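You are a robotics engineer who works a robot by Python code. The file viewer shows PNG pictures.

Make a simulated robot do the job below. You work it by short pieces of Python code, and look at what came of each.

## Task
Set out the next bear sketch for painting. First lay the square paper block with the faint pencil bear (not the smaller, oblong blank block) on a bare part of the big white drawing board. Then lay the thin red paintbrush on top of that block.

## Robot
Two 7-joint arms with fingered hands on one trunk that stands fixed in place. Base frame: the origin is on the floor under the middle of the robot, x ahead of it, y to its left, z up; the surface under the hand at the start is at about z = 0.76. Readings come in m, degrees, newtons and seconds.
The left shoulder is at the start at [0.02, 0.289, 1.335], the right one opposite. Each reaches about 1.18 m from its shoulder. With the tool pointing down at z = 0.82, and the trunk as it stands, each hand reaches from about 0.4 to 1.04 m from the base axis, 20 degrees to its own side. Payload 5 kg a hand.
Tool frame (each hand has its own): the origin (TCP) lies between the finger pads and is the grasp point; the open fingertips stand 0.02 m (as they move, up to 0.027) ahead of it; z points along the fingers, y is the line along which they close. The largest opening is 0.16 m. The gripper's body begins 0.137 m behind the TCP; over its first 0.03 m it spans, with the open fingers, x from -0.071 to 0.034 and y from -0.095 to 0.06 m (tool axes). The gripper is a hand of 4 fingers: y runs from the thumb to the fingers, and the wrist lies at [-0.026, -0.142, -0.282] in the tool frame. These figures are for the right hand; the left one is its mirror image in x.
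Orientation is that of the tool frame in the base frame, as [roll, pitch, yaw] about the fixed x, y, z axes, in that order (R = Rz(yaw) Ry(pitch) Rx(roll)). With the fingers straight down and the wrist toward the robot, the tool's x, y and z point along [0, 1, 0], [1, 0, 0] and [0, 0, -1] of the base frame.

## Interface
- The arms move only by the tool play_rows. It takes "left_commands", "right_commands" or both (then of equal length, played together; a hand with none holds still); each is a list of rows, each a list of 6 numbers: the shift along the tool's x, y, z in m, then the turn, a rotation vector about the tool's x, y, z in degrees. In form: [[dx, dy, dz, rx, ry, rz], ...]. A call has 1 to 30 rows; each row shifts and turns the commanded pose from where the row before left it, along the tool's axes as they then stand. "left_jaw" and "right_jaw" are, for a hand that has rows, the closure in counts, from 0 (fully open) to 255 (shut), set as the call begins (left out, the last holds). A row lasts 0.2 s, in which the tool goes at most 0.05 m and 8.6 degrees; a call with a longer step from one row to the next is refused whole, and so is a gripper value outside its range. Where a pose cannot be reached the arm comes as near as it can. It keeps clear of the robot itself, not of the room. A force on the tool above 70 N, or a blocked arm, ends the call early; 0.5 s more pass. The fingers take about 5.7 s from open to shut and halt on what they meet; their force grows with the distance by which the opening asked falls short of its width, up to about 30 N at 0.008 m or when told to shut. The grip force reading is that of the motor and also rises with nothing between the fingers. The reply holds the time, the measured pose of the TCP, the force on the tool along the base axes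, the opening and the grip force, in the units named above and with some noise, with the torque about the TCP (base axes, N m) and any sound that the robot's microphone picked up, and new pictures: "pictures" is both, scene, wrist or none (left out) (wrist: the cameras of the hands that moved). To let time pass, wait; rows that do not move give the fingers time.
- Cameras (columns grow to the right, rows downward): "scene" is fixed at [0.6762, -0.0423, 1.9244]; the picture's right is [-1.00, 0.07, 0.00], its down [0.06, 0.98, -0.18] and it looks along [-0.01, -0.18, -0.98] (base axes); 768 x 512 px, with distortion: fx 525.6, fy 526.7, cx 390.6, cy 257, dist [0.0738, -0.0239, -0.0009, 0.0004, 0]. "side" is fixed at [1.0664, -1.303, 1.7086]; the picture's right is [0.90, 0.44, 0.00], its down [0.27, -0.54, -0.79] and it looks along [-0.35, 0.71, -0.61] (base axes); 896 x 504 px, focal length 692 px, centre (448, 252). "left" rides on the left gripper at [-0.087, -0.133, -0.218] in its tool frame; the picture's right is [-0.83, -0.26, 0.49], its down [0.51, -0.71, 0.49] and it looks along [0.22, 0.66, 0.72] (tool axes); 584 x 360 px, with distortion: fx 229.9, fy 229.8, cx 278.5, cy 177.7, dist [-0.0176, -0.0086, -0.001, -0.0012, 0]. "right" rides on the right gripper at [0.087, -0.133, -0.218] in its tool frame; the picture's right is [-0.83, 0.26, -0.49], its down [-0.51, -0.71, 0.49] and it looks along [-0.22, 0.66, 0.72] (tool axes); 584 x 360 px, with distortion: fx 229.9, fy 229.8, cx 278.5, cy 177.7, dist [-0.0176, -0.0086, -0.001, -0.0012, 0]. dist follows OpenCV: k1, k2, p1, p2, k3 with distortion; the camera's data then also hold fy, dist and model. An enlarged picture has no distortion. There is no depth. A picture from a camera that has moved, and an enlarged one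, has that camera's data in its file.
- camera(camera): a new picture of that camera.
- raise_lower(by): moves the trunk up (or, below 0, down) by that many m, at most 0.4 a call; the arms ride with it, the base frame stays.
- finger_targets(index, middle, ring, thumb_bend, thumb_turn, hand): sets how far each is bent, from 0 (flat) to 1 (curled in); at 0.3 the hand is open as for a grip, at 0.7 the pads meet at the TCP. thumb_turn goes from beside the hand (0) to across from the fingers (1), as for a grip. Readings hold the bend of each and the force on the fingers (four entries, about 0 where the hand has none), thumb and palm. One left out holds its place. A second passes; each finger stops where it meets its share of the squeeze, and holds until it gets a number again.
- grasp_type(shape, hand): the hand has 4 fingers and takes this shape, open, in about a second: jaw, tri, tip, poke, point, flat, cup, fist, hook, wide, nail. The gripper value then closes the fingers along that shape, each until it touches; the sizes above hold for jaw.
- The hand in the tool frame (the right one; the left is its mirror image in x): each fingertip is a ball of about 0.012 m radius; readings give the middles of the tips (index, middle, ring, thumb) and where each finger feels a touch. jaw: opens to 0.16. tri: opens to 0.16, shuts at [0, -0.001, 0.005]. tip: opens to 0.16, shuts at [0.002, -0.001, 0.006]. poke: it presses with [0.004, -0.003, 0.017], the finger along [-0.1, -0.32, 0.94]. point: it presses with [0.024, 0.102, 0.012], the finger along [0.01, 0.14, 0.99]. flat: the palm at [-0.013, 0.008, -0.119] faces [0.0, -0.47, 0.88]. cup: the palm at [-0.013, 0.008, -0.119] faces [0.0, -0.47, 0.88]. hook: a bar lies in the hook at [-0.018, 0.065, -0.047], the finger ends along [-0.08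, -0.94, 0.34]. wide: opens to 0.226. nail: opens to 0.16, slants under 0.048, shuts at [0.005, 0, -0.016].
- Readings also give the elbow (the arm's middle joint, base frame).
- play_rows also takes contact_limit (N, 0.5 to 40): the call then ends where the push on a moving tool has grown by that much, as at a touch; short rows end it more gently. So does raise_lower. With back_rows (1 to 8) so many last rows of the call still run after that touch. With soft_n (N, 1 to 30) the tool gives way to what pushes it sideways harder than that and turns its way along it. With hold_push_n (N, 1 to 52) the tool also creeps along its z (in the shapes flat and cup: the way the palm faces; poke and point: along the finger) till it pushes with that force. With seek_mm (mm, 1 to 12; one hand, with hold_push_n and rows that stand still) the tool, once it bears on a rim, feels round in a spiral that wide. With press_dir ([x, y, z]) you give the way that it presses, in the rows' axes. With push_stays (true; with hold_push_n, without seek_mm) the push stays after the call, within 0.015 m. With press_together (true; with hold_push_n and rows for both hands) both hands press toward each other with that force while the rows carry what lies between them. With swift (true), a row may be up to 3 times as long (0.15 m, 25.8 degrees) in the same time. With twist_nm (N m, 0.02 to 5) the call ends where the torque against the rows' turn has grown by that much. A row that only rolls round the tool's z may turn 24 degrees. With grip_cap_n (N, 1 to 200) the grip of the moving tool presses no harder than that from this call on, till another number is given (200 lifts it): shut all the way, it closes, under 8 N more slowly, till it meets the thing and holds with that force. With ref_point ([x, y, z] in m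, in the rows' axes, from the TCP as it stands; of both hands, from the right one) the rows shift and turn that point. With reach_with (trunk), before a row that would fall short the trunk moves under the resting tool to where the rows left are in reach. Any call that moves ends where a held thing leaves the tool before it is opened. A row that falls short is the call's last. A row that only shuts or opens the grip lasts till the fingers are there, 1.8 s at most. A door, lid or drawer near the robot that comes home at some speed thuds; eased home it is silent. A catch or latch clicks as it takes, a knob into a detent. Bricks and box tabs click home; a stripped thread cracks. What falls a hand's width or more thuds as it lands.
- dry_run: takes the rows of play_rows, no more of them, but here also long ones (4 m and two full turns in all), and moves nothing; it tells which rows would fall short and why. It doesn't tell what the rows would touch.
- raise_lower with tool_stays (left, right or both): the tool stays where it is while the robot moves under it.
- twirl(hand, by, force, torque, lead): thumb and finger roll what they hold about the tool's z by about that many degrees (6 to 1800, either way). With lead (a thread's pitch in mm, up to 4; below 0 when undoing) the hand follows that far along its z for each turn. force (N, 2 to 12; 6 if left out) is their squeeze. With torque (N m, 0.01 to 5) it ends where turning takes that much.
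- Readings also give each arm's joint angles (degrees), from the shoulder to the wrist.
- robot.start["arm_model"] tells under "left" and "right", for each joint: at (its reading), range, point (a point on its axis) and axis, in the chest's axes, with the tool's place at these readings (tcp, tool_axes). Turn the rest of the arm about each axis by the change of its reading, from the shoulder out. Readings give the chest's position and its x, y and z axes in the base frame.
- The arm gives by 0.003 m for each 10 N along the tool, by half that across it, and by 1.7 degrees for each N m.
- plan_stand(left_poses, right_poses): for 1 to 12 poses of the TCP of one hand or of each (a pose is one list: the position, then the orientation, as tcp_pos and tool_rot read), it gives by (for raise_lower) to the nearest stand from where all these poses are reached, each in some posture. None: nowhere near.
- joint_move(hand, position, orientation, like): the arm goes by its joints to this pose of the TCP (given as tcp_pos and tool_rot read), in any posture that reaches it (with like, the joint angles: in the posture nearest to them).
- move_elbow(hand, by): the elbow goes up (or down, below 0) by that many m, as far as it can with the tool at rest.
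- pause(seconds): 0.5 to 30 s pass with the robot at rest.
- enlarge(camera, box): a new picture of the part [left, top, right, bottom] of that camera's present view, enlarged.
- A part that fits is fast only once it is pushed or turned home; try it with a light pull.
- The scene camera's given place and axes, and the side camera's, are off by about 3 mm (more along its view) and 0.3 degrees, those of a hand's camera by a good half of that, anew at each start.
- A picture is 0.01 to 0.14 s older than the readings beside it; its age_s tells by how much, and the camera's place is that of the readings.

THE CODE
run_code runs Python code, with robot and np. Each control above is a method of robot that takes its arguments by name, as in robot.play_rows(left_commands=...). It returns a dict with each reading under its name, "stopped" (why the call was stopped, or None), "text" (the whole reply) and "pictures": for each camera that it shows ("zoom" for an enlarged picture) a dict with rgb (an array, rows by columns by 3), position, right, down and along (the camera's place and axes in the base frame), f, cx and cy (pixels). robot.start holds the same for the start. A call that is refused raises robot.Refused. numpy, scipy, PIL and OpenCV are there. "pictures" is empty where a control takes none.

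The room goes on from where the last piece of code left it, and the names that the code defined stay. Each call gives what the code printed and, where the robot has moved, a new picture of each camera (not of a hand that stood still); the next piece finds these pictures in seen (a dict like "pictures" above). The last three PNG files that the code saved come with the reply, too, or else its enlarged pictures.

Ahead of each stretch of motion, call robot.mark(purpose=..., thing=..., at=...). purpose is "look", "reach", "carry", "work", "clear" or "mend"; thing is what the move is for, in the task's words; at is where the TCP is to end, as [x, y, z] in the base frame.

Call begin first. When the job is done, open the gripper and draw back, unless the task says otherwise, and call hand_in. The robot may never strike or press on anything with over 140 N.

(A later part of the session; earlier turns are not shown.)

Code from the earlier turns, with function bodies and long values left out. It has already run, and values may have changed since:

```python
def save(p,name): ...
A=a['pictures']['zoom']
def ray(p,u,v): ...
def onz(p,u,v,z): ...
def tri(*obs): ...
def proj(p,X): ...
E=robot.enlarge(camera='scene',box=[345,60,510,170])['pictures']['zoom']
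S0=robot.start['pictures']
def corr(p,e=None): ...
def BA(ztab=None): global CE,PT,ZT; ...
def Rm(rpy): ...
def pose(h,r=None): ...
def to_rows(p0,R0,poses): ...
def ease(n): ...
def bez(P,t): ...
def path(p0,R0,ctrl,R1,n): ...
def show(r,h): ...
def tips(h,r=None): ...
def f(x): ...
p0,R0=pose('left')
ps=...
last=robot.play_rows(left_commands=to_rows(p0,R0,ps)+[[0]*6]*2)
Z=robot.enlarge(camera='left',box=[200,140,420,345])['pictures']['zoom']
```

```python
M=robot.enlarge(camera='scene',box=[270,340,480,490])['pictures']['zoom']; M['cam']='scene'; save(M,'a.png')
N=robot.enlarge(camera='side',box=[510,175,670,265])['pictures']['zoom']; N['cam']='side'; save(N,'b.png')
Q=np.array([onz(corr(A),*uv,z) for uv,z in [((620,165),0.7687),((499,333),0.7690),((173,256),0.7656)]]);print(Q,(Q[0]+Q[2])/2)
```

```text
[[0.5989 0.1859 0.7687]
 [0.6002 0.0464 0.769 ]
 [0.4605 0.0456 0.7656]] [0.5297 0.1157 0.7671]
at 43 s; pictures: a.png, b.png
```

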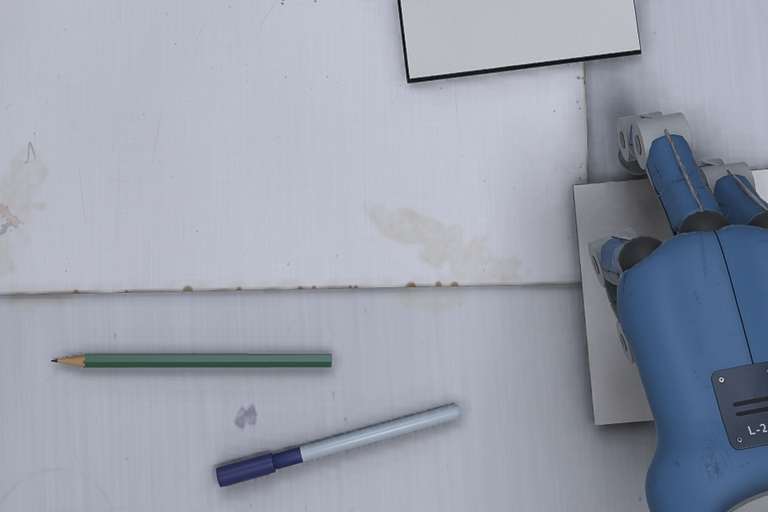

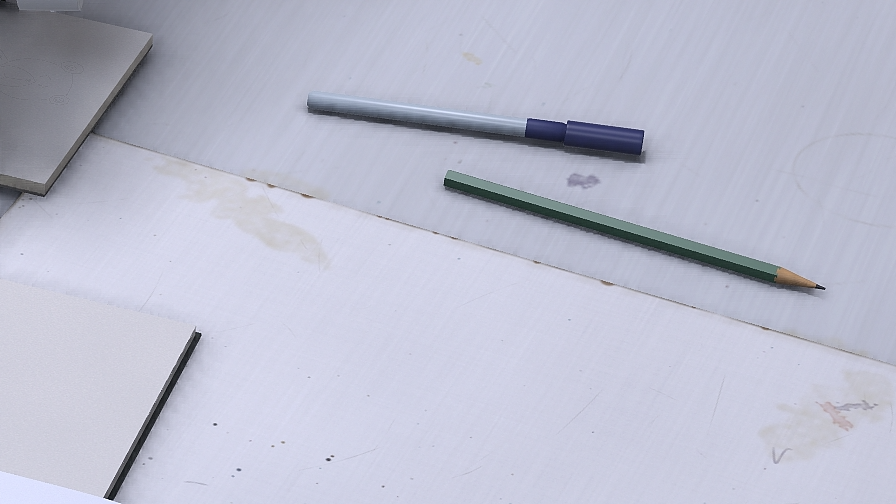

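```python
Mc=corr(M)
for n,uv,z in [('pad corner',(408,83),.764),('pad near',(641,53),.764),('pencil end',(332,354),.764),('pencil tip',(52,360),.763),('pen end',(456,403),.764),('board l',(580,283),.762),('board l2',(0,294),.762),('blk fr',(574,185),.769),('blk fl',(595,425),.7687)]:
    print(n,onz(Mc,*uv,z))
PP=np.array([-0.024,0.102,0.012])
p0,R0=pose('left')
for yaw in (10,25):
    RD=Rm([175,0,yaw])
    way=[[0.532,0.1145,0.80],[0.532,0.1145,0.767],[0.62,0.056,0.769],[0.78,0.055,0.769],[0.82,-0.025,0.769],[0.82,-0.025,0.82]]
    print(robot.dry_run(left_commands=to_rows(p0,R0,[(np.array(w)-RD.apply(PP),RD) for w in way]))['text'])
```

```text
pad corner [ 0.6968 -0.0221  0.764 ]
pad near [ 0.5507 -0.0302  0.764 ]
pencil end [0.7536 0.1352 0.764 ]
pencil tip [0.9232 0.1269 0.763 ]
pen end [0.6807 0.1687 0.764 ]
board l [0.6001 0.1048 0.762 ]
board l2 [0.9539 0.0864 0.762 ]
blk fr [0.5994 0.0461 0.769 ]
blk fl [0.5985 0.1862 0.7687]
every row is in reach
left fingertips at the last pose, as now bent (base frame): [[0.827, 0.015, 0.821], [0.86, -0.003, 0.826], [0.866, 0.107, 0.909], [0.808, 0.152, 0.814]]
every row is in reach
left fingertips at the last pose, as now bent (base frame): [[0.816, 0.015, 0.821], [0.853, 0.007, 0.826], [0.831, 0.114, 0.909], [0.763, 0.143, 0.814]]
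at 43 s; pictures: scene, side
```

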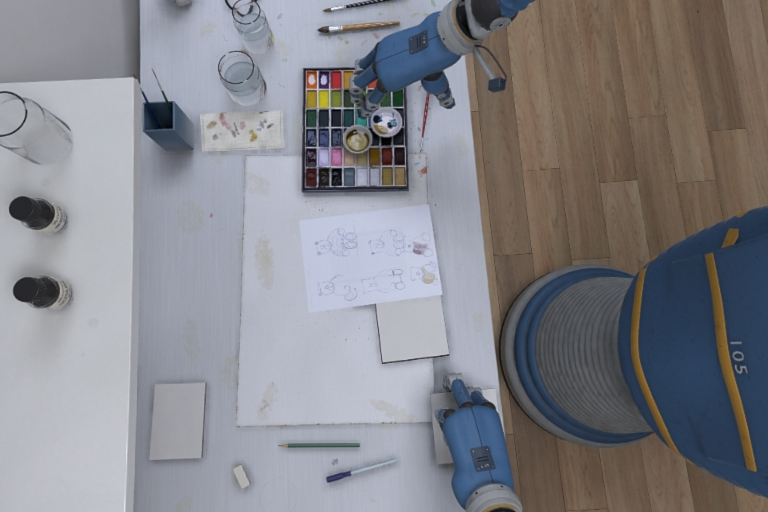

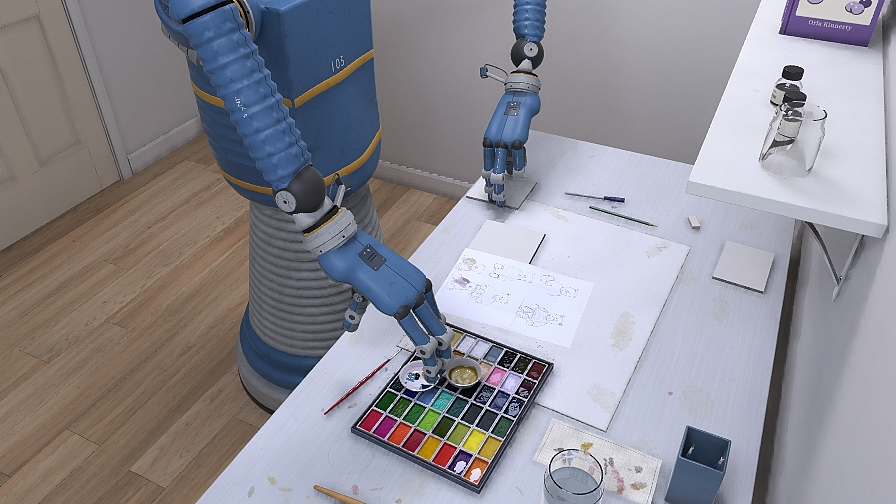

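```python
RD=Rm([175,0,20])
C0=np.array([0.532,0.114,0.767])
robot.mark(purpose='mend',thing='square paper block with the faint pencil bear',at=[float(v) for v in C0-RD.apply(PP)])
p0,R0=pose('left')
p1=C0+[0,0,0.05]-RD.apply(PP); print(p1)
ps=path(p0,R0,[p0+[0,0,0.035],p1],RD,7)
last=robot.play_rows(left_commands=to_rows(p0,R0,ps))
last=robot.grasp_type(shape='point',hand='left')
show(last,'left'); print(tips('left'))
Z=robot.enlarge(camera='side',box=[420,100,640,225])['pictures']['zoom']; save(Z,'a.png')
```

```text
[0.5194 0.2187 0.8201]
t 46.4 stopped None
  left_tcp_pos [0.5194, 0.2207, 0.8232]
  left_tool_rot [175.3, -0.1, 20.1]
  left_force [-1.2, 0.9, 0.7]
  left_wrist_torque [0.02, -0.01, 0.02]
  left_gripper_width 0.0001
  left_grasp_force 0.1
  left_shape point
  left_bend [0.27, 0.97, 0.98, 0.98, 0.58]
  left_finger forces [0.0, 0.0, 0.1, 0.0, 0.1, 0.1]
  left_fingertips [[-0.0253, 0.1011, -0.001], [0.0174, -0.0125, -0.0818], [0.0449, -0.0161, -0.0951], [-0.0308, 0.0539, -0.0438]]
  left_joint angles [127.7, 42.8, 17.0, 120.1, 18.1, -8.8, -112.5]
  left_elbow [0.3046, 0.5862, 1.4155]
[[0.5302 0.1175 0.8324]
 [0.529  0.2446 0.9037]
 [0.5532 0.2585 0.9167]
 [0.5076 0.163  0.8712]]
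at 46 s; pictures: scene, left, side, a.png
```

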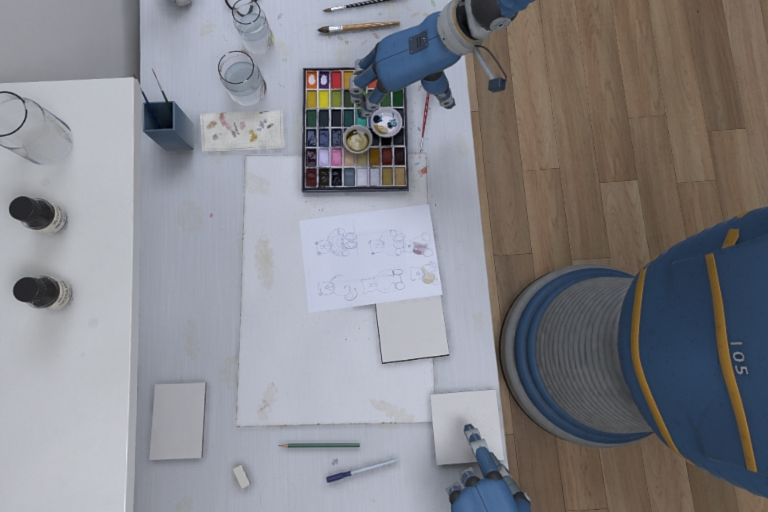

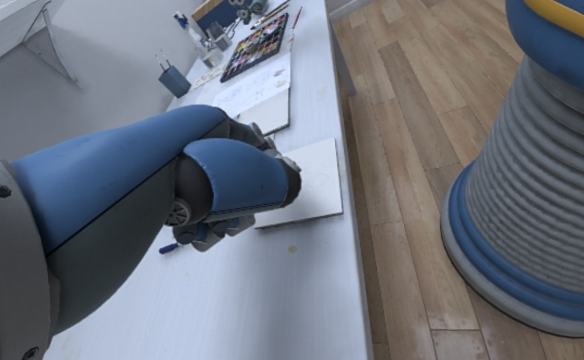

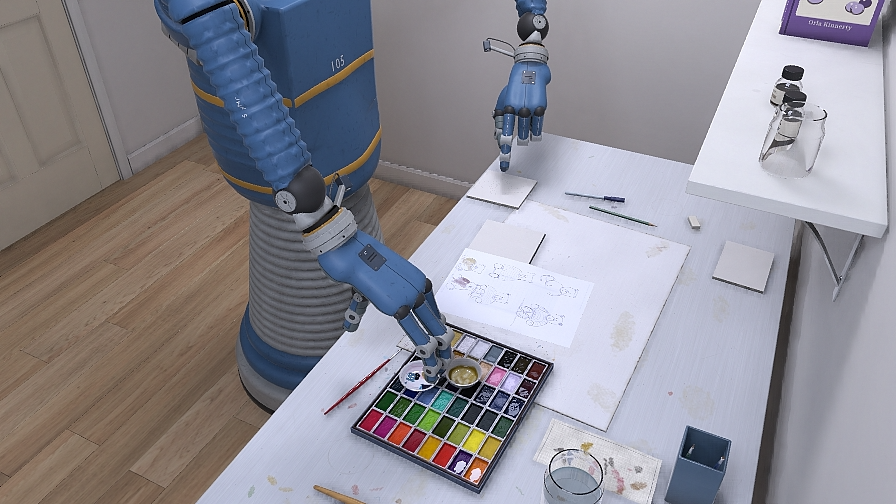

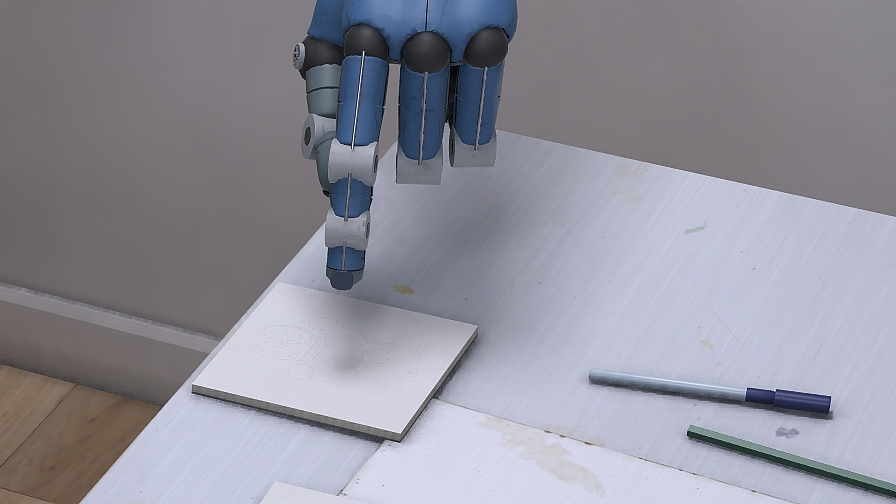

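```python
p0,R0=pose('left'); it=tips('left')[0]
pc=p0+np.array([0.532,0.114,0.779])-it
ps=[(pc+[0,0,dz],R0) for dz in (0.048,0.043,0.038,0.033,0.028,0.023,0.018,0.013,0.009,0.006,0.004,0.0025,0.001,0,-0.001,-0.002,-0.003)]
last=robot.play_rows(left_commands=to_rows(p0,R0,ps),contact_limit=3)
print(last['stopped'],last['left_finger forces'],last.get('left_touch'),tips('left')[0])
robot.mark(purpose='carry',thing='square paper block with the faint pencil bear',at=[float(v) for v in np.array([0.822,-0.027,0.769])-RD.apply(PP)])
p0,R0=pose('left')
dn=[float(v) for v in R0.inv().apply([0,0,-1])]
ps=path(p0,R0,[p0+[0.03,-0.035,0.001],p0+[0.06,-0.057,0.0015],p0+[0.105,-0.058,0.0015]],R0,16)
last=robot.play_rows(left_commands=[[0]*6]*2+to_rows(p0,R0,ps),hold_push_n=5,press_dir=dn)
show(last,'left'); print(tips('left'))
M=robot.enlarge(camera='scene',box=[290,330,500,480])['pictures']['zoom']; M['cam']='scene'; save(M,'a.png')
N=robot.enlarge(camera='side',box=[460,160,640,265])['pictures']['zoom']; N['cam']='side'; save(N,'b.png')
```

```text
stopped in row 17 (left hand): the force on the tool changed by as much as was asked; the commanded pose now lies on the row's line, as far along as the tool got [2.0, 0.1, 0.0, 0.0, 0.1, 0.0] [[-0.0231, 0.0998, 0.0112], None, None, None] [0.5328 0.1142 0.7795]
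t 54.5 stopped None
  left_tcp_pos [0.6258, 0.1567, 0.77]
  left_tool_rot [174.2, 0.3, 19.5]
  left_force [-1.8, 0.2, 5.6]
  left_wrist_torque [-0.53, -0.07, -0.22]
  left_gripper_width 0.0001
  left_grasp_force 0.2
  left_shape point
  left_bend [0.28, 1.0, 1.0, 1.0, 0.87]
  left_finger forces [5.6, 0.0, 0.0, 0.1, 0.0, 0.1]
  left_fingertips [[-0.0233, 0.0997, -0.0002], [0.0171, -0.0102, -0.0895], [0.0455, -0.0141, -0.0977], [-0.0291, 0.0487, -0.0423]]
  left_touch [[-0.0236, 0.0986, 0.0105], None, None, None]
  left_joint angles [111.5, 33.2, 29.1, 100.8, 17.9, -13.5, -107.9]
  left_elbow [0.3878, 0.5214, 1.3497]
[[0.637  0.0555 0.7804]
 [0.6359 0.1807 0.8579]
 [0.6612 0.1946 0.8655]
 [0.6133 0.1054 0.8172]]
at 55 s; pictures: scene, left, side, a.png, b.png
```

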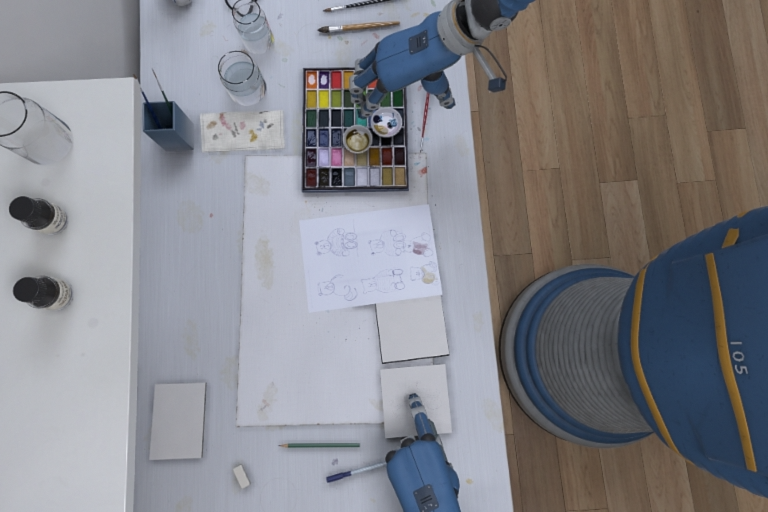

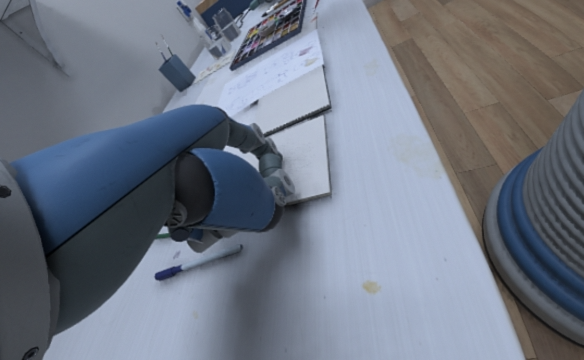

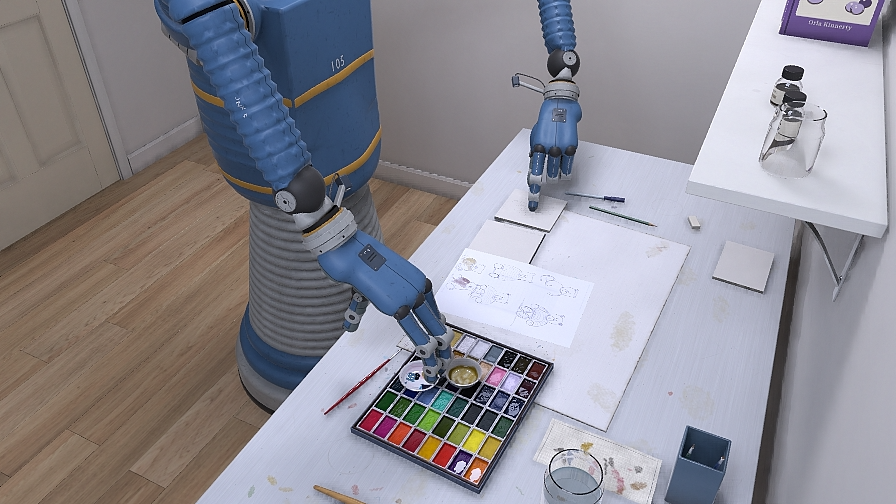

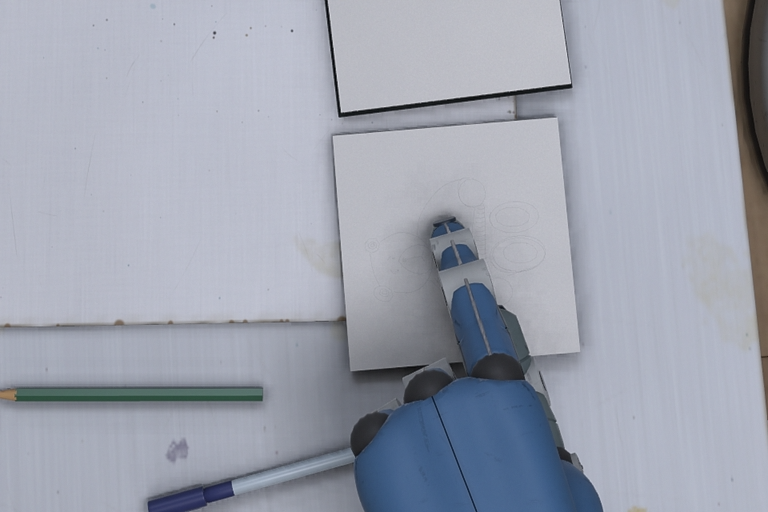

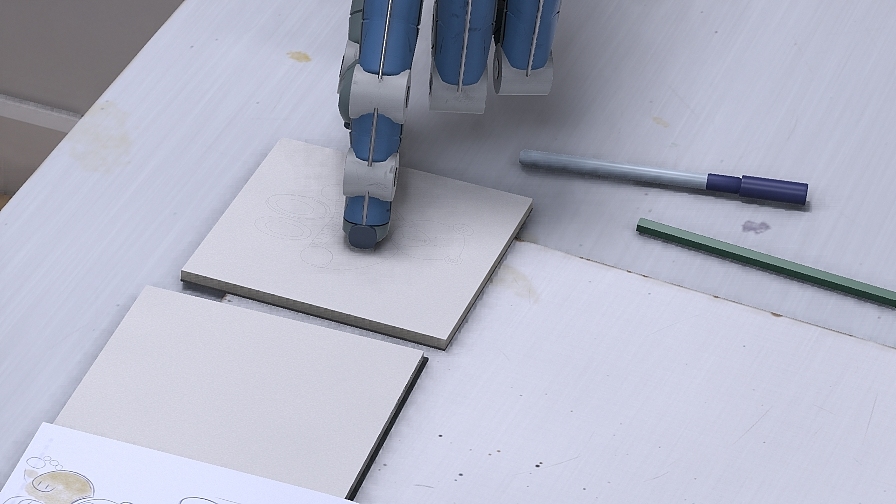

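```python
Q=np.array([onz(corr(M),*uv,0.7686) for uv in [(333,135),(557,117),(579,351),(350,371)]]); c=Q.mean(0); print(Q,c)
p0,R0=pose('left')
# block-centre path
pts=[c[:2]+(np.array([0.69,0.0565])-c[:2])*t for t in np.linspace(0,1,10)]
pts+=[np.array([0.69,0.0565])+(np.array([0.772,0.0545])-[0.69,0.0565])*t for t in np.linspace(0,1,10)[1:]]
pts+=[bez([[0.772,0.0545],[0.80,0.053],[0.815,0.01],[0.822,-0.027]],t) for t in np.linspace(0,1,20)[1:]]
pts=np.array(pts); sl=np.r_[0,np.cumsum(np.linalg.norm(np.diff(pts,axis=0),axis=1))]
ps=[]
for t in ease(26):
    q=np.array([np.interp(t*sl[-1],sl,pts[:,k]) for k in (0,1)])-c[:2]
    ps.append((p0+[q[0],q[1],0],R0))
rows=to_rows(p0,R0,ps)
d=robot.dry_run(left_commands=rows)['text']; print(d)
if d.startswith('every') and abs(c[1]-0.058)<0.006:
    last=robot.play_rows(left_commands=rows,hold_push_n=4.5,press_dir=dn)
    show(last,'left'); print(tips('left'))
M=robot.enlarge(camera='scene',box=[220,290,490,480])['pictures']['zoom']; M['cam']='scene'; save(M,'a.png')
N=robot.enlarge(camera='side',box=[490,180,710,310])['pictures']['zoom']; N['cam']='side'; save(N,'b.png')
```

```text
[[ 0.7013 -0.0117  0.7686]
 [ 0.5621 -0.0128  0.7686]
 [ 0.5611  0.1267  0.7686]
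 [ 0.7004  0.1285  0.7686]] [0.6313 0.0577 0.7686]
every row is in reach
left fingertips at the last pose, as now bent (base frame): [[0.829, -0.027, 0.775], [0.827, 0.098, 0.855], [0.852, 0.111, 0.863], [0.806, 0.022, 0.813]]
t 60.2 stopped None
  left_tcp_pos [0.818, 0.0745, 0.7704]
  left_tool_rot [174.7, 0.2, 19.9]
  left_force [-0.3, 2.2, 3.9]
  left_wrist_torque [-0.46, -0.07, -0.04]
  left_gripper_width 0.1535
  left_grasp_force 0.0
  left_shape point
  left_bend [0.28, 1.0, 1.0, 1.0, 0.87]
  left_finger forces [4.5, 0.0, 0.0, 0.0, 0.1, 0.0]
  left_fingertips [[-0.0229, 0.1, 0.0002], [0.0171, -0.0102, -0.0895], [0.0455, -0.0141, -0.0977], [-0.0291, 0.0487, -0.0423]]
  left_touch [[-0.0224, 0.099, 0.0099], None, None, None]
  left_joint angles [100.0, 11.4, 30.1, 58.8, 18.2, -34.0, -92.9]
  left_elbow [0.4612, 0.3623, 1.2832]
[[ 0.8304 -0.0269  0.7795]
 [ 0.8281  0.0977  0.8585]
 [ 0.8532  0.1118  0.8662]
 [ 0.806   0.0227  0.8171]]
at 60 s; pictures: scene, left, side, a.png, b.png
```

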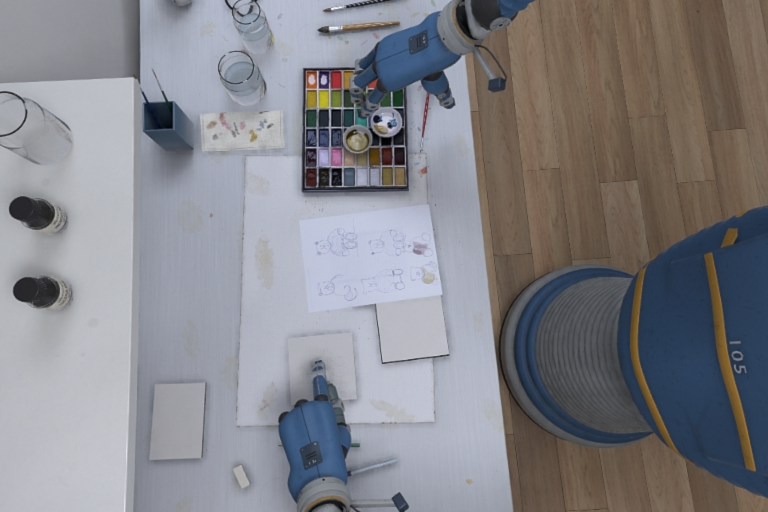

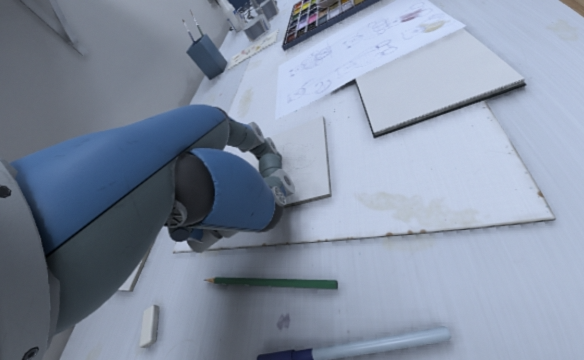

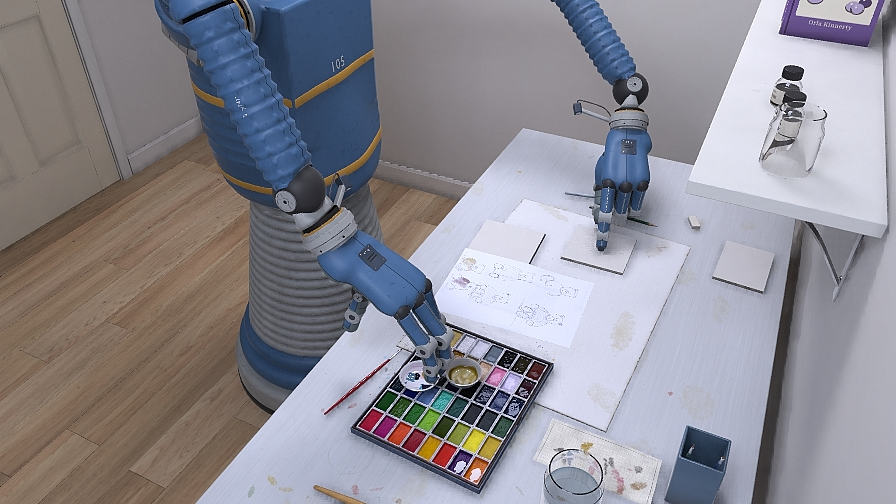

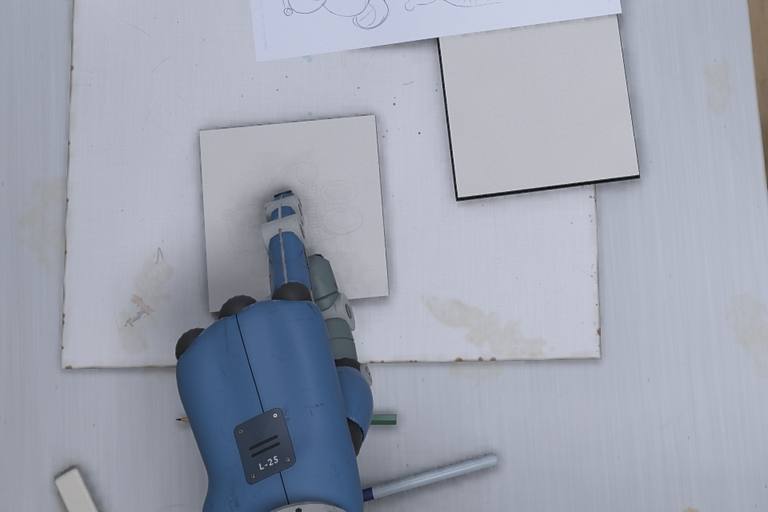

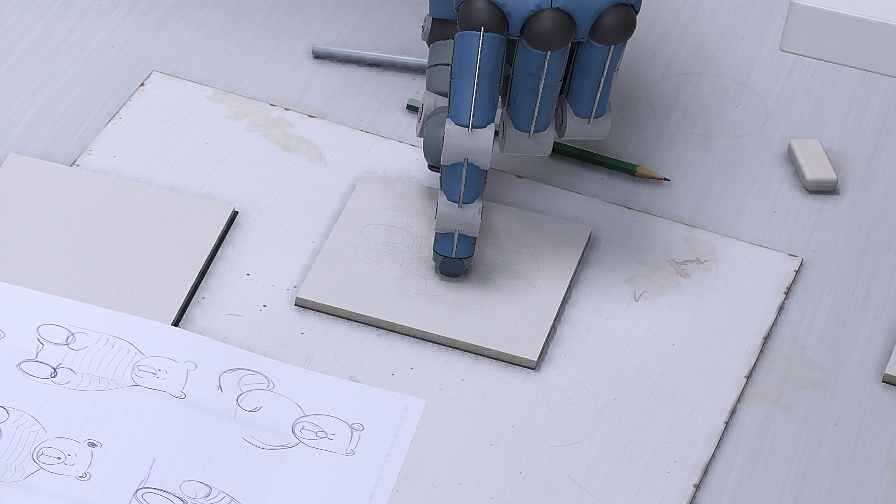

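```python
robot.mark(purpose='clear',thing='square paper block with the faint pencil bear',at=[0.62,0.33,0.90])
p0,R0=pose('left')
ps=path(p0,R0,[p0+[0,0,0.04],p0+[0,0,0.09],[0.72,0.2,0.90],[0.62,0.33,0.90]],Rm([175,0,40]),15)
rows=to_rows(p0,R0,ps); print(np.linalg.norm(np.array(rows)[:,:3],axis=1).max())
d=robot.dry_run(left_commands=rows)['text']; print(d); assert d.startswith('every')
last=robot.play_rows(left_commands=rows); print(last['stopped'],last['left_tcp_pos'])
BG=np.array([0.5532,-0.603,0.7633])
RR=Rm([180,0,78.4]); NP=np.array([0.005,0,-0.016])
robot.mark(purpose='reach',thing='thin red paintbrush',at=[float(v) for v in np.array([0.5532,-0.603,0.775])-RR.apply(NP)])
last=robot.grasp_type(shape='nail',hand='right')
p0,R0=pose('right')
p1=np.array([0.5532,-0.603,0.812])-RR.apply(NP)
ps=path(p0,R0,[[p1[0],p1[1],p0[2]],[p1[0],p1[1],p0[2]-0.02],p1],RR,24)
last=robot.play_rows(right_commands=to_rows(p0,R0,ps),right_jaw=224)
show(last,'right'); print(tips('right'))
H3=robot.enlarge(camera='right',box=[170,130,400,300])['pictures']['zoom']; H3['cam']='right'; save(H3,'a.png')
Z=robot.enlarge(camera='side',box=[280,300,480,425])['pictures']['zoom']; save(Z,'b.png')
M=robot.enlarge(camera='scene',box=[250,320,400,420])['pictures']['zoom']; M['cam']='scene'; save(M,'c.png')
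print([proj(corr(H3),PT[n]) for n in('end','ferrule','tip','bc1')])
```

```text
0.04830575029895639
every row is in reach
left fingertips at the last pose, as now bent (base frame): [[0.666, 0.237, 0.908], [0.62, 0.353, 0.989], [0.639, 0.374, 0.997], [0.626, 0.275, 0.947]]
None [0.6177, 0.3271, 0.9026]
t 71.1 stopped None
  right_tcp_pos [0.5511, -0.6059, 0.7967]
  right_tool_rot [179.9, 0.0, 78.5]
  right_force [0.6, 0.7, -0.4]
  right_wrist_torque [-0.01, 0.01, 0.03]
  right_gripper_width 0.0195
  right_grasp_force 0.0
  right_shape nail
  right_bend [0.72, 0.93, 0.95, 0.53, 1.0]
  right_finger forces [0.0, 0.0, 0.0, 0.0, 0.1, 0.0]
  right_fingertips [[0.0061, 0.0229, -0.0153], [-0.0166, -0.0049, -0.0741], [-0.0448, -0.0109, -0.0867], [0.0038, -0.0235, -0.0175]]
  right_joint angles [136.4, 32.9, -25.5, 116.0, -35.0, 26.0, 6.5]
  right_elbow [0.2971, -0.5487, 1.4775]
[[ 0.5747 -0.6045  0.812 ]
 [ 0.5429 -0.6212  0.8708]
 [ 0.5313 -0.6476  0.8834]
 [ 0.5288 -0.5975  0.8142]]
[array([374.7587, 284.8218]), array([135.9987, 160.8195]), array([ 77.4662, 131.3285]), array([ 64.4571, 149.3331])]
at 71 s; pictures: scene, right, left, side, a.png, b.png, c.png
```

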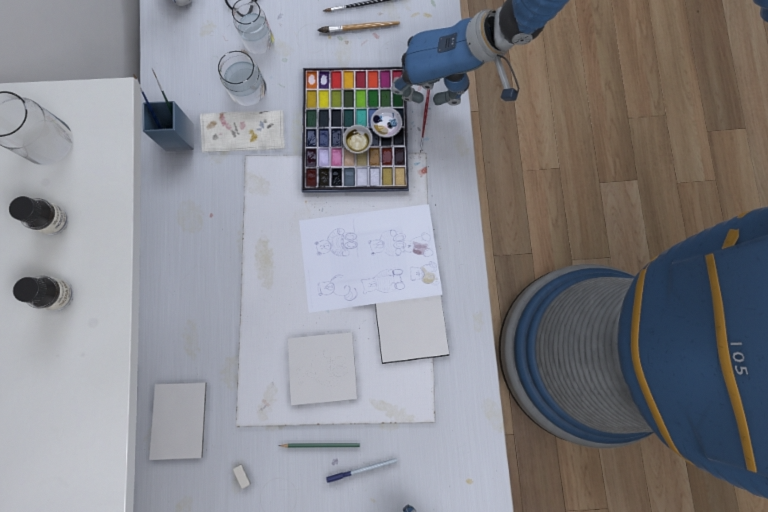

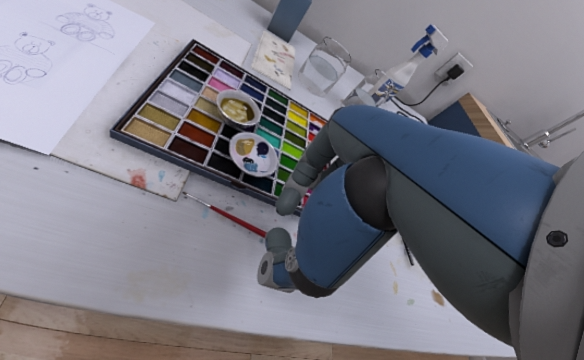

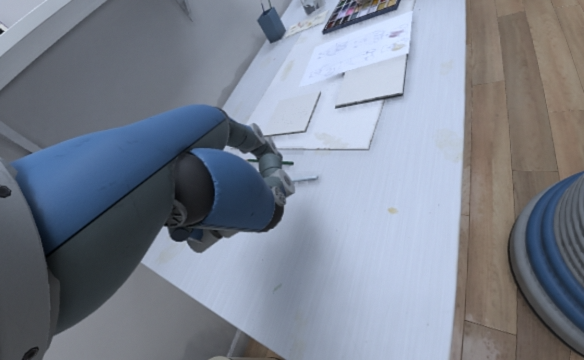

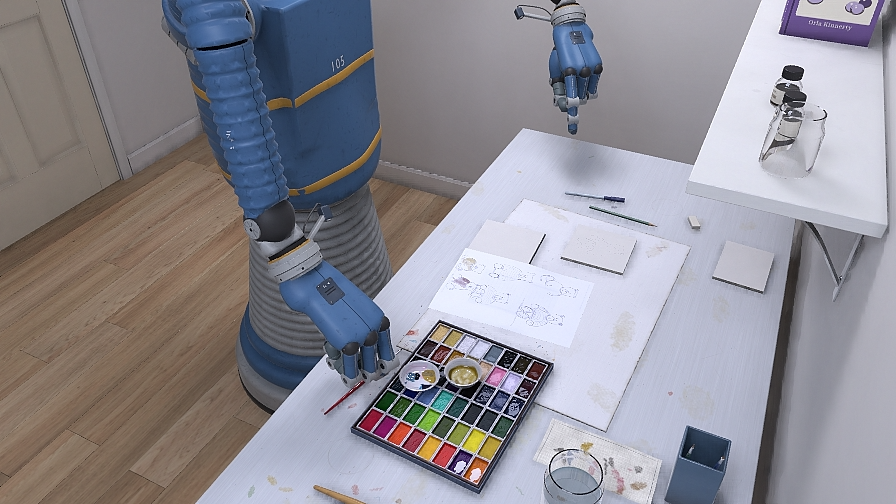

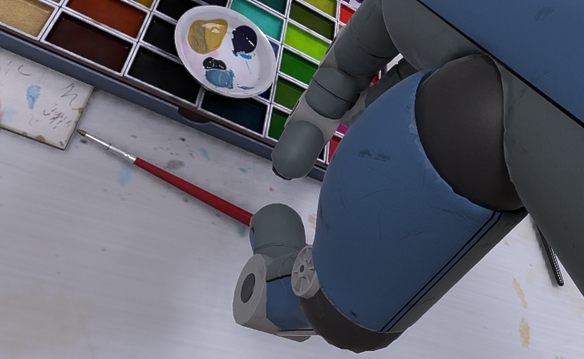

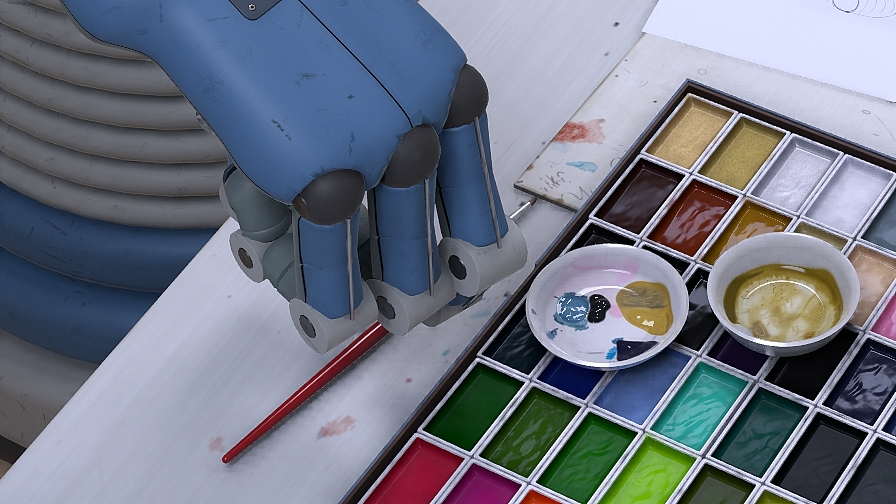

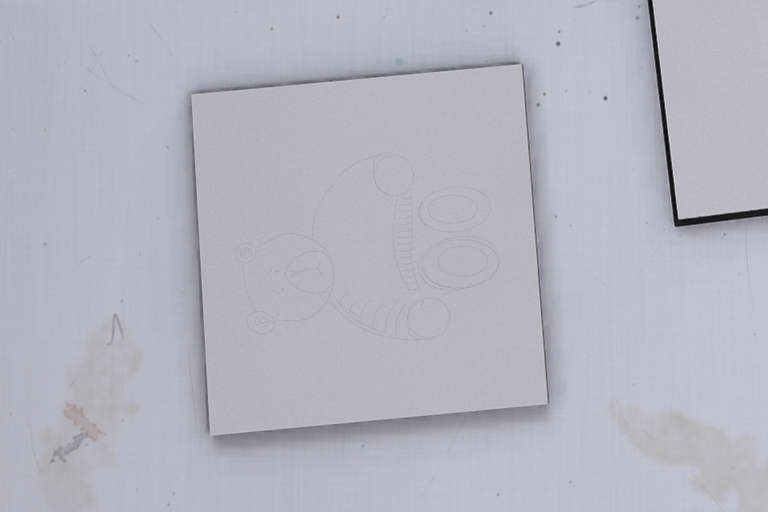

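```python
Q=np.array([onz(corr(M),*uv,0.7686) for uv in [(192,94),(522,64),(547,404),(210,435)]]); CB=Q.mean(0); print(Q,CB)
H4=robot.enlarge(camera='right',box=[250,150,355,220])['pictures']['zoom']; H4['cam']='right'; save(H4,'a.png')
S4=robot.enlarge(camera='scene',box=[370,62,470,128])['pictures']['zoom']; S4['cam']='scene'; save(S4,'b.png')
p0,R0=pose('right')
def onplane(p,u,v,x):
    o,d=ray(corr(p),u,v); o=R0.inv().apply(o-p0); d=R0.inv().apply(d); return o+d*(x-o[0])/d[0]
print(proj(corr(H4),tips('right')[0]),proj(corr(S4),tips('right')[0]),proj(corr(S4),tips('right')[3]))
Z['cam']='side'; print('PIP',onplane(Z,483,256,0.010))
```

```text
[[ 0.8965 -0.0911  0.7686]
 [ 0.757  -0.0939  0.7686]
 [ 0.7547  0.0458  0.7686]
 [ 0.894   0.0484  0.7686]] [ 0.8255 -0.0227  0.7686]
[210.209  277.2263] [370.5552 273.7834] [528.8918 282.2115]
PIP [ 0.01    0.0648 -0.0496]
at 71 s; pictures: a.png, b.png
```

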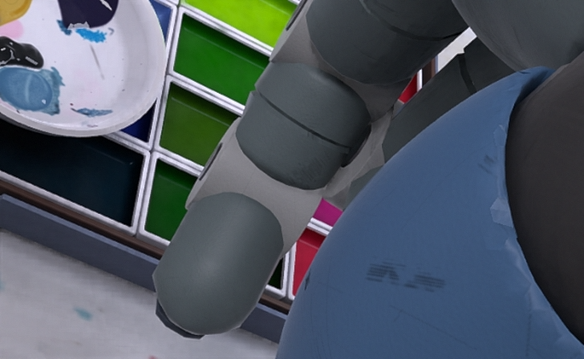

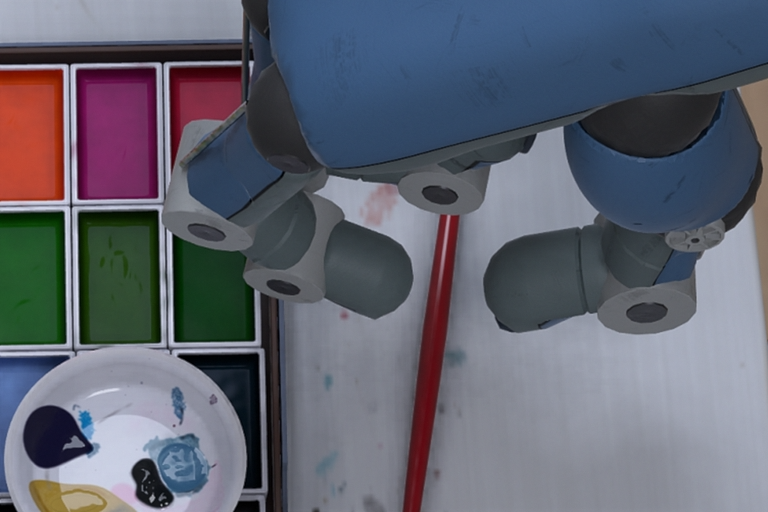

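```python
X,e=tri((corr(S4),283,287),(corr(H4),211,160)); print('DIP disc',X,e,R0.inv().apply(X-p0))
X2,e=tri((corr(S4),205,232),(corr(H4),295,14)); print('PIP disc',X2,e,R0.inv().apply(X2-p0))
print('nail tip',onplane(H4,178,330,0.006))
# rim of the box: corner of pans seen in both
print('pan corner',tri((corr(S4),262,349),(corr(H4),139,235)),tri((corr(S4),168,347),(corr(H4),153,151)))
print('box corner',tri((corr(E),283,33),(corr(S0['side']),351,428)))
for z in (0.770,0.773,0.776):
    print(z,'scene rim',onz(corr(S4),285,350,z),onz(corr(S4),288,500,z),'wrist rim',onz(corr(H4),0,196,z),onz(corr(H4),160,262,z))
```

```text
DIP disc [ 0.6012 -0.5989  0.8185] [np.float64(9.709595820077696e-06), np.float64(9.709595820235324e-06)] [ 0.0169  0.0477 -0.0217]
PIP disc [ 0.6243 -0.601   0.8498] [np.float64(0.0003428139690189369), np.float64(0.0003428139690186447)] [ 0.0193  0.0708 -0.053 ]
nail tip [ 0.006   0.013  -0.0054]
pan corner (array([ 0.606 , -0.603 ,  0.7723]), [np.float64(0.0005901423732563127), np.float64(0.0005901423732563415)]) (array([ 0.6344, -0.6049,  0.7725]), [np.float64(6.420435783532375e-05), np.float64(6.42043578350795e-05)])
box corner (array([ 0.5942, -0.7044,  0.7705]), [np.float64(7.616457874016606e-05), np.float64(7.616457874021918e-05)])
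0.77 scene rim [ 0.5989 -0.6027  0.77  ] [ 0.6016 -0.5542  0.77  ] wrist rim [ 0.6042 -0.565   0.77  ] [ 0.6019 -0.6117  0.77  ]
0.773 scene rim [ 0.5991 -0.6012  0.773 ] [ 0.6018 -0.5529  0.773 ] wrist rim [ 0.6022 -0.5641  0.773 ] [ 0.5999 -0.6103  0.773 ]
0.776 scene rim [ 0.5993 -0.5998  0.776 ] [ 0.602  -0.5516  0.776 ] wrist rim [ 0.6002 -0.5633  0.776 ] [ 0.5979 -0.6089  0.776 ]
at 71 s; pictures: none, as the robot has not moved
```

```python
RR=Rm([180,0,74]); u=RR.apply([0,1,0])
yb=-0.616; BG=PT['end']+(PT['ferrule']-PT['end'])*(yb-PT['end'][1])/(PT['ferrule'][1]-PT['end'][1]); print(BG)
Tt=np.array(last['right_fingertips']); mid=(Tt[0]+Tt[3])/2; mid[2]=Tt[0][2]
def tcp_at(m,h): return np.array([BG[0],BG[1],0.7592+0.0133+h])+m*u-RR.apply(mid)
robot.mark(purpose='reach',thing='thin red paintbrush',at=[float(v) for v in tcp_at(-0.014,0)])
p0,R0=pose('right')
ps=path(p0,R0,[tcp_at(-0.007,0.028),tcp_at(-0.007,0.013)],RR,7)+[(tcp_at(m,h),RR) for m,h in [(-0.0073,0.011),(-0.0078,0.009),(-0.0085,0.007),(-0.0097,0.0056),(-0.011,0.0046),(-0.0125,0.0038),(-0.014,0.003)]]
last=robot.play_rows(right_commands=to_rows(p0,R0,ps),contact_limit=2.5)
show(last,'right'); print(tips('right'),ps[-1][0])
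H4=robot.enlarge(camera='right',box=[205,150,375,260])['pictures']['zoom']; H4['cam']='right'; save(H4,'a.png')
S4=robot.enlarge(camera='scene',box=[370,70,470,136])['pictures']['zoom']; S4['cam']='scene'; save(S4,'b.png')
```

```text
[ 0.5505 -0.616   0.7632]
t 74.6 stopped None
  right_tcp_pos [0.5367, -0.6159, 0.7609]
  right_tool_rot [-179.8, 0.2, 74.3]
  right_force [0.0, -0.2, -0.2]
  right_wrist_torque [0.03, 0.01, -0.01]
  right_gripper_width 0.0195
  right_grasp_force 0.0
  right_shape nail
  right_bend [0.72, 0.93, 0.95, 0.53, 1.0]
  right_finger forces [0.0, 0.1, 0.0, 0.1, 0.0, 0.0]
  right_fingertips [[0.0061, 0.0229, -0.0153], [-0.0166, -0.0049, -0.0741], [-0.0448, -0.0109, -0.0867], [0.0038, -0.0235, -0.0175]]
  right_joint angles [130.8, 32.6, -25.2, 115.7, -30.0, 30.4, 6.6]
  right_elbow [0.3203, -0.5438, 1.4526]
[[ 0.5605 -0.6162  0.7761]
 [ 0.5278 -0.6304  0.8351]
 [ 0.5145 -0.6559  0.8478]
 [ 0.5152 -0.6058  0.7785]] [ 0.536  -0.617   0.7602]
at 75 s; pictures: scene, right, side, a.png, b.png
```

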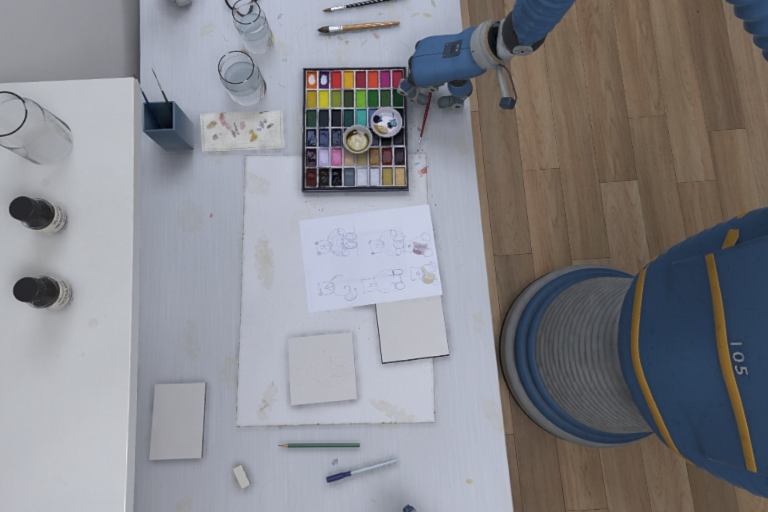

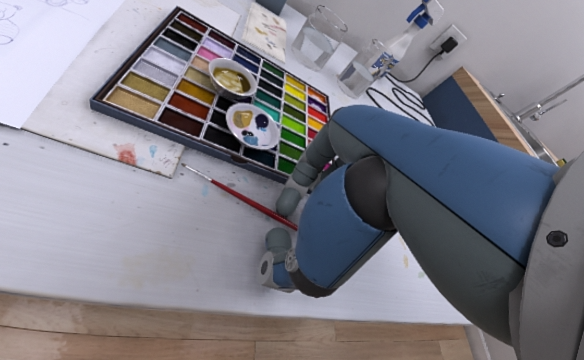

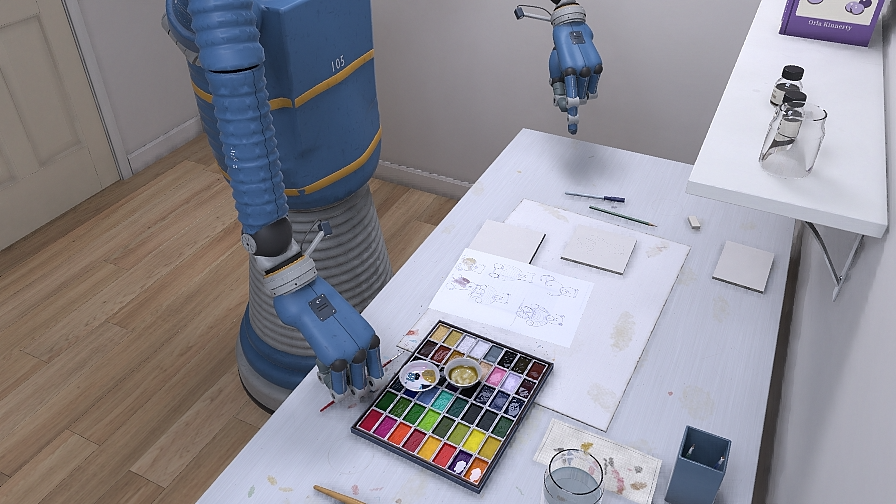

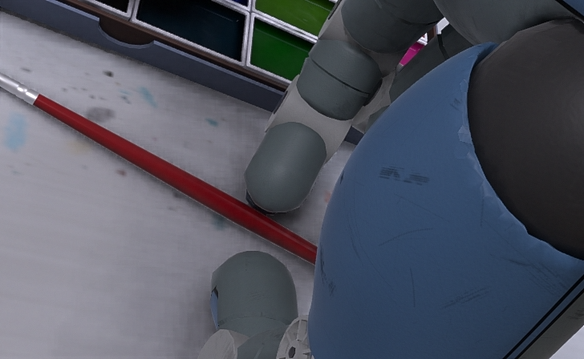

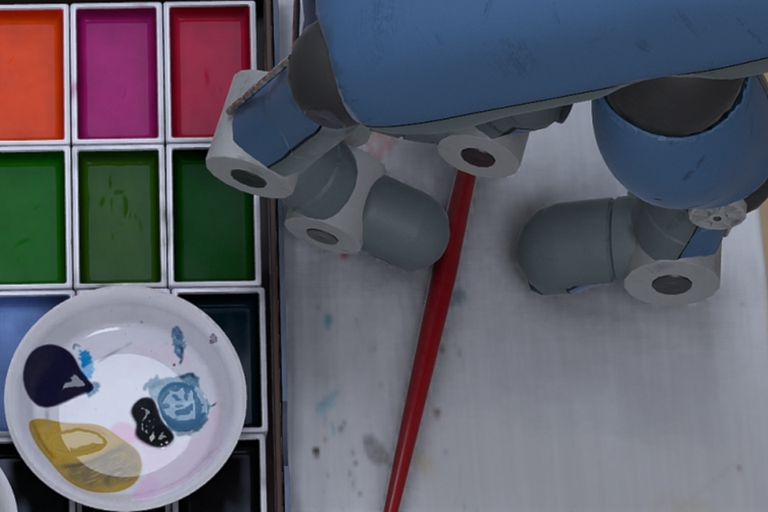

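```python
last=robot.play_rows(right_commands=[[0,-0.0007,0,0,0,0]]*2+[[0]*6]*4,hold_push_n=3)
show(last,'right'); print(tips('right'))
if sum(last['right_finger forces'])>1:
    last=robot.play_rows(right_commands=[[0]*6]*8,right_jaw=255,grip_cap_n=5,hold_push_n=3)
    show(last,'right'); print(tips('right'))
H4=robot.enlarge(camera='right',box=[205,150,375,260])['pictures']['zoom']; H4['cam']='right'; save(H4,'a.png')
S4=robot.enlarge(camera='scene',box=[370,70,470,136])['pictures']['zoom']; S4['cam']='scene'; save(S4,'b.png')
```

```text
t 75.9 stopped None
  right_tcp_pos [0.5356, -0.6153, 0.7586]
  right_tool_rot [-179.9, 0.1, 74.3]
  right_force [0.3, -1.6, 2.3]
  right_mean force [-0.16, -0.29, 0.63]
  right_wrist_torque [0.04, -0.02, -0.06]
  right_gripper_width 0.0195
  right_grasp_force 0.2
  right_shape nail
  right_bend [0.72, 0.93, 0.95, 0.53, 1.0]
  right_finger forces [2.9, 0.0, 0.0, 0.1, 0.0, 0.0]
  right_fingertips [[0.0061, 0.022, -0.015], [-0.0166, -0.0049, -0.0741], [-0.0448, -0.0109, -0.0867], [0.0038, -0.0235, -0.0175]]
  right_touch [[0.0117, 0.015, -0.0032], None, None, None]
  right_joint angles [130.2, 32.8, -25.0, 115.6, -29.9, 30.9, 6.4]
  right_elbow [0.322, -0.5438, 1.4481]
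[[ 0.5585 -0.6154  0.7736]
 [ 0.5266 -0.6299  0.8327]
 [ 0.5132 -0.6554  0.8454]
 [ 0.514  -0.6053  0.7761]]
t 78.7 stopped None
  right_tcp_pos [0.5354, -0.6154, 0.7574]
  right_tool_rot [-179.8, -0.1, 74.2]
  right_force [0.0, -1.1, 2.5]
  right_mean force [0.72, -1.13, 2.25]
  right_wrist_torque [0.05, -0.03, -0.05]
  right_gripper_width 0.0
  right_grasp_force 4.5
  right_shape nail
  right_bend [0.75, 1.0, 1.0, 0.6, 1.0]
  right_finger forces [6.7, 0.1, 0.0, 0.0, 5.0, 0.0]
  right_fingertips [[0.0063, 0.0108, -0.0155], [-0.0144, -0.0048, -0.0892], [-0.0447, -0.008, -0.0999], [0.0032, -0.0136, -0.0174]]
  right_touch [[0.0081, 0.0019, -0.008], None, None, [-0.0009, -0.0042, -0.0064]]
  right_joint angles [130.3, 32.9, -25.0, 115.7, -29.9, 30.9, 6.5]
  right_elbow [0.3193, -0.5437, 1.4483]
[[ 0.5476 -0.6123  0.7729]
 [ 0.5271 -0.6282  0.8466]
 [ 0.5158 -0.6565  0.8572]
 [ 0.5232 -0.6087  0.7749]]
at 79 s; pictures: scene, right, side, a.png, b.png
```

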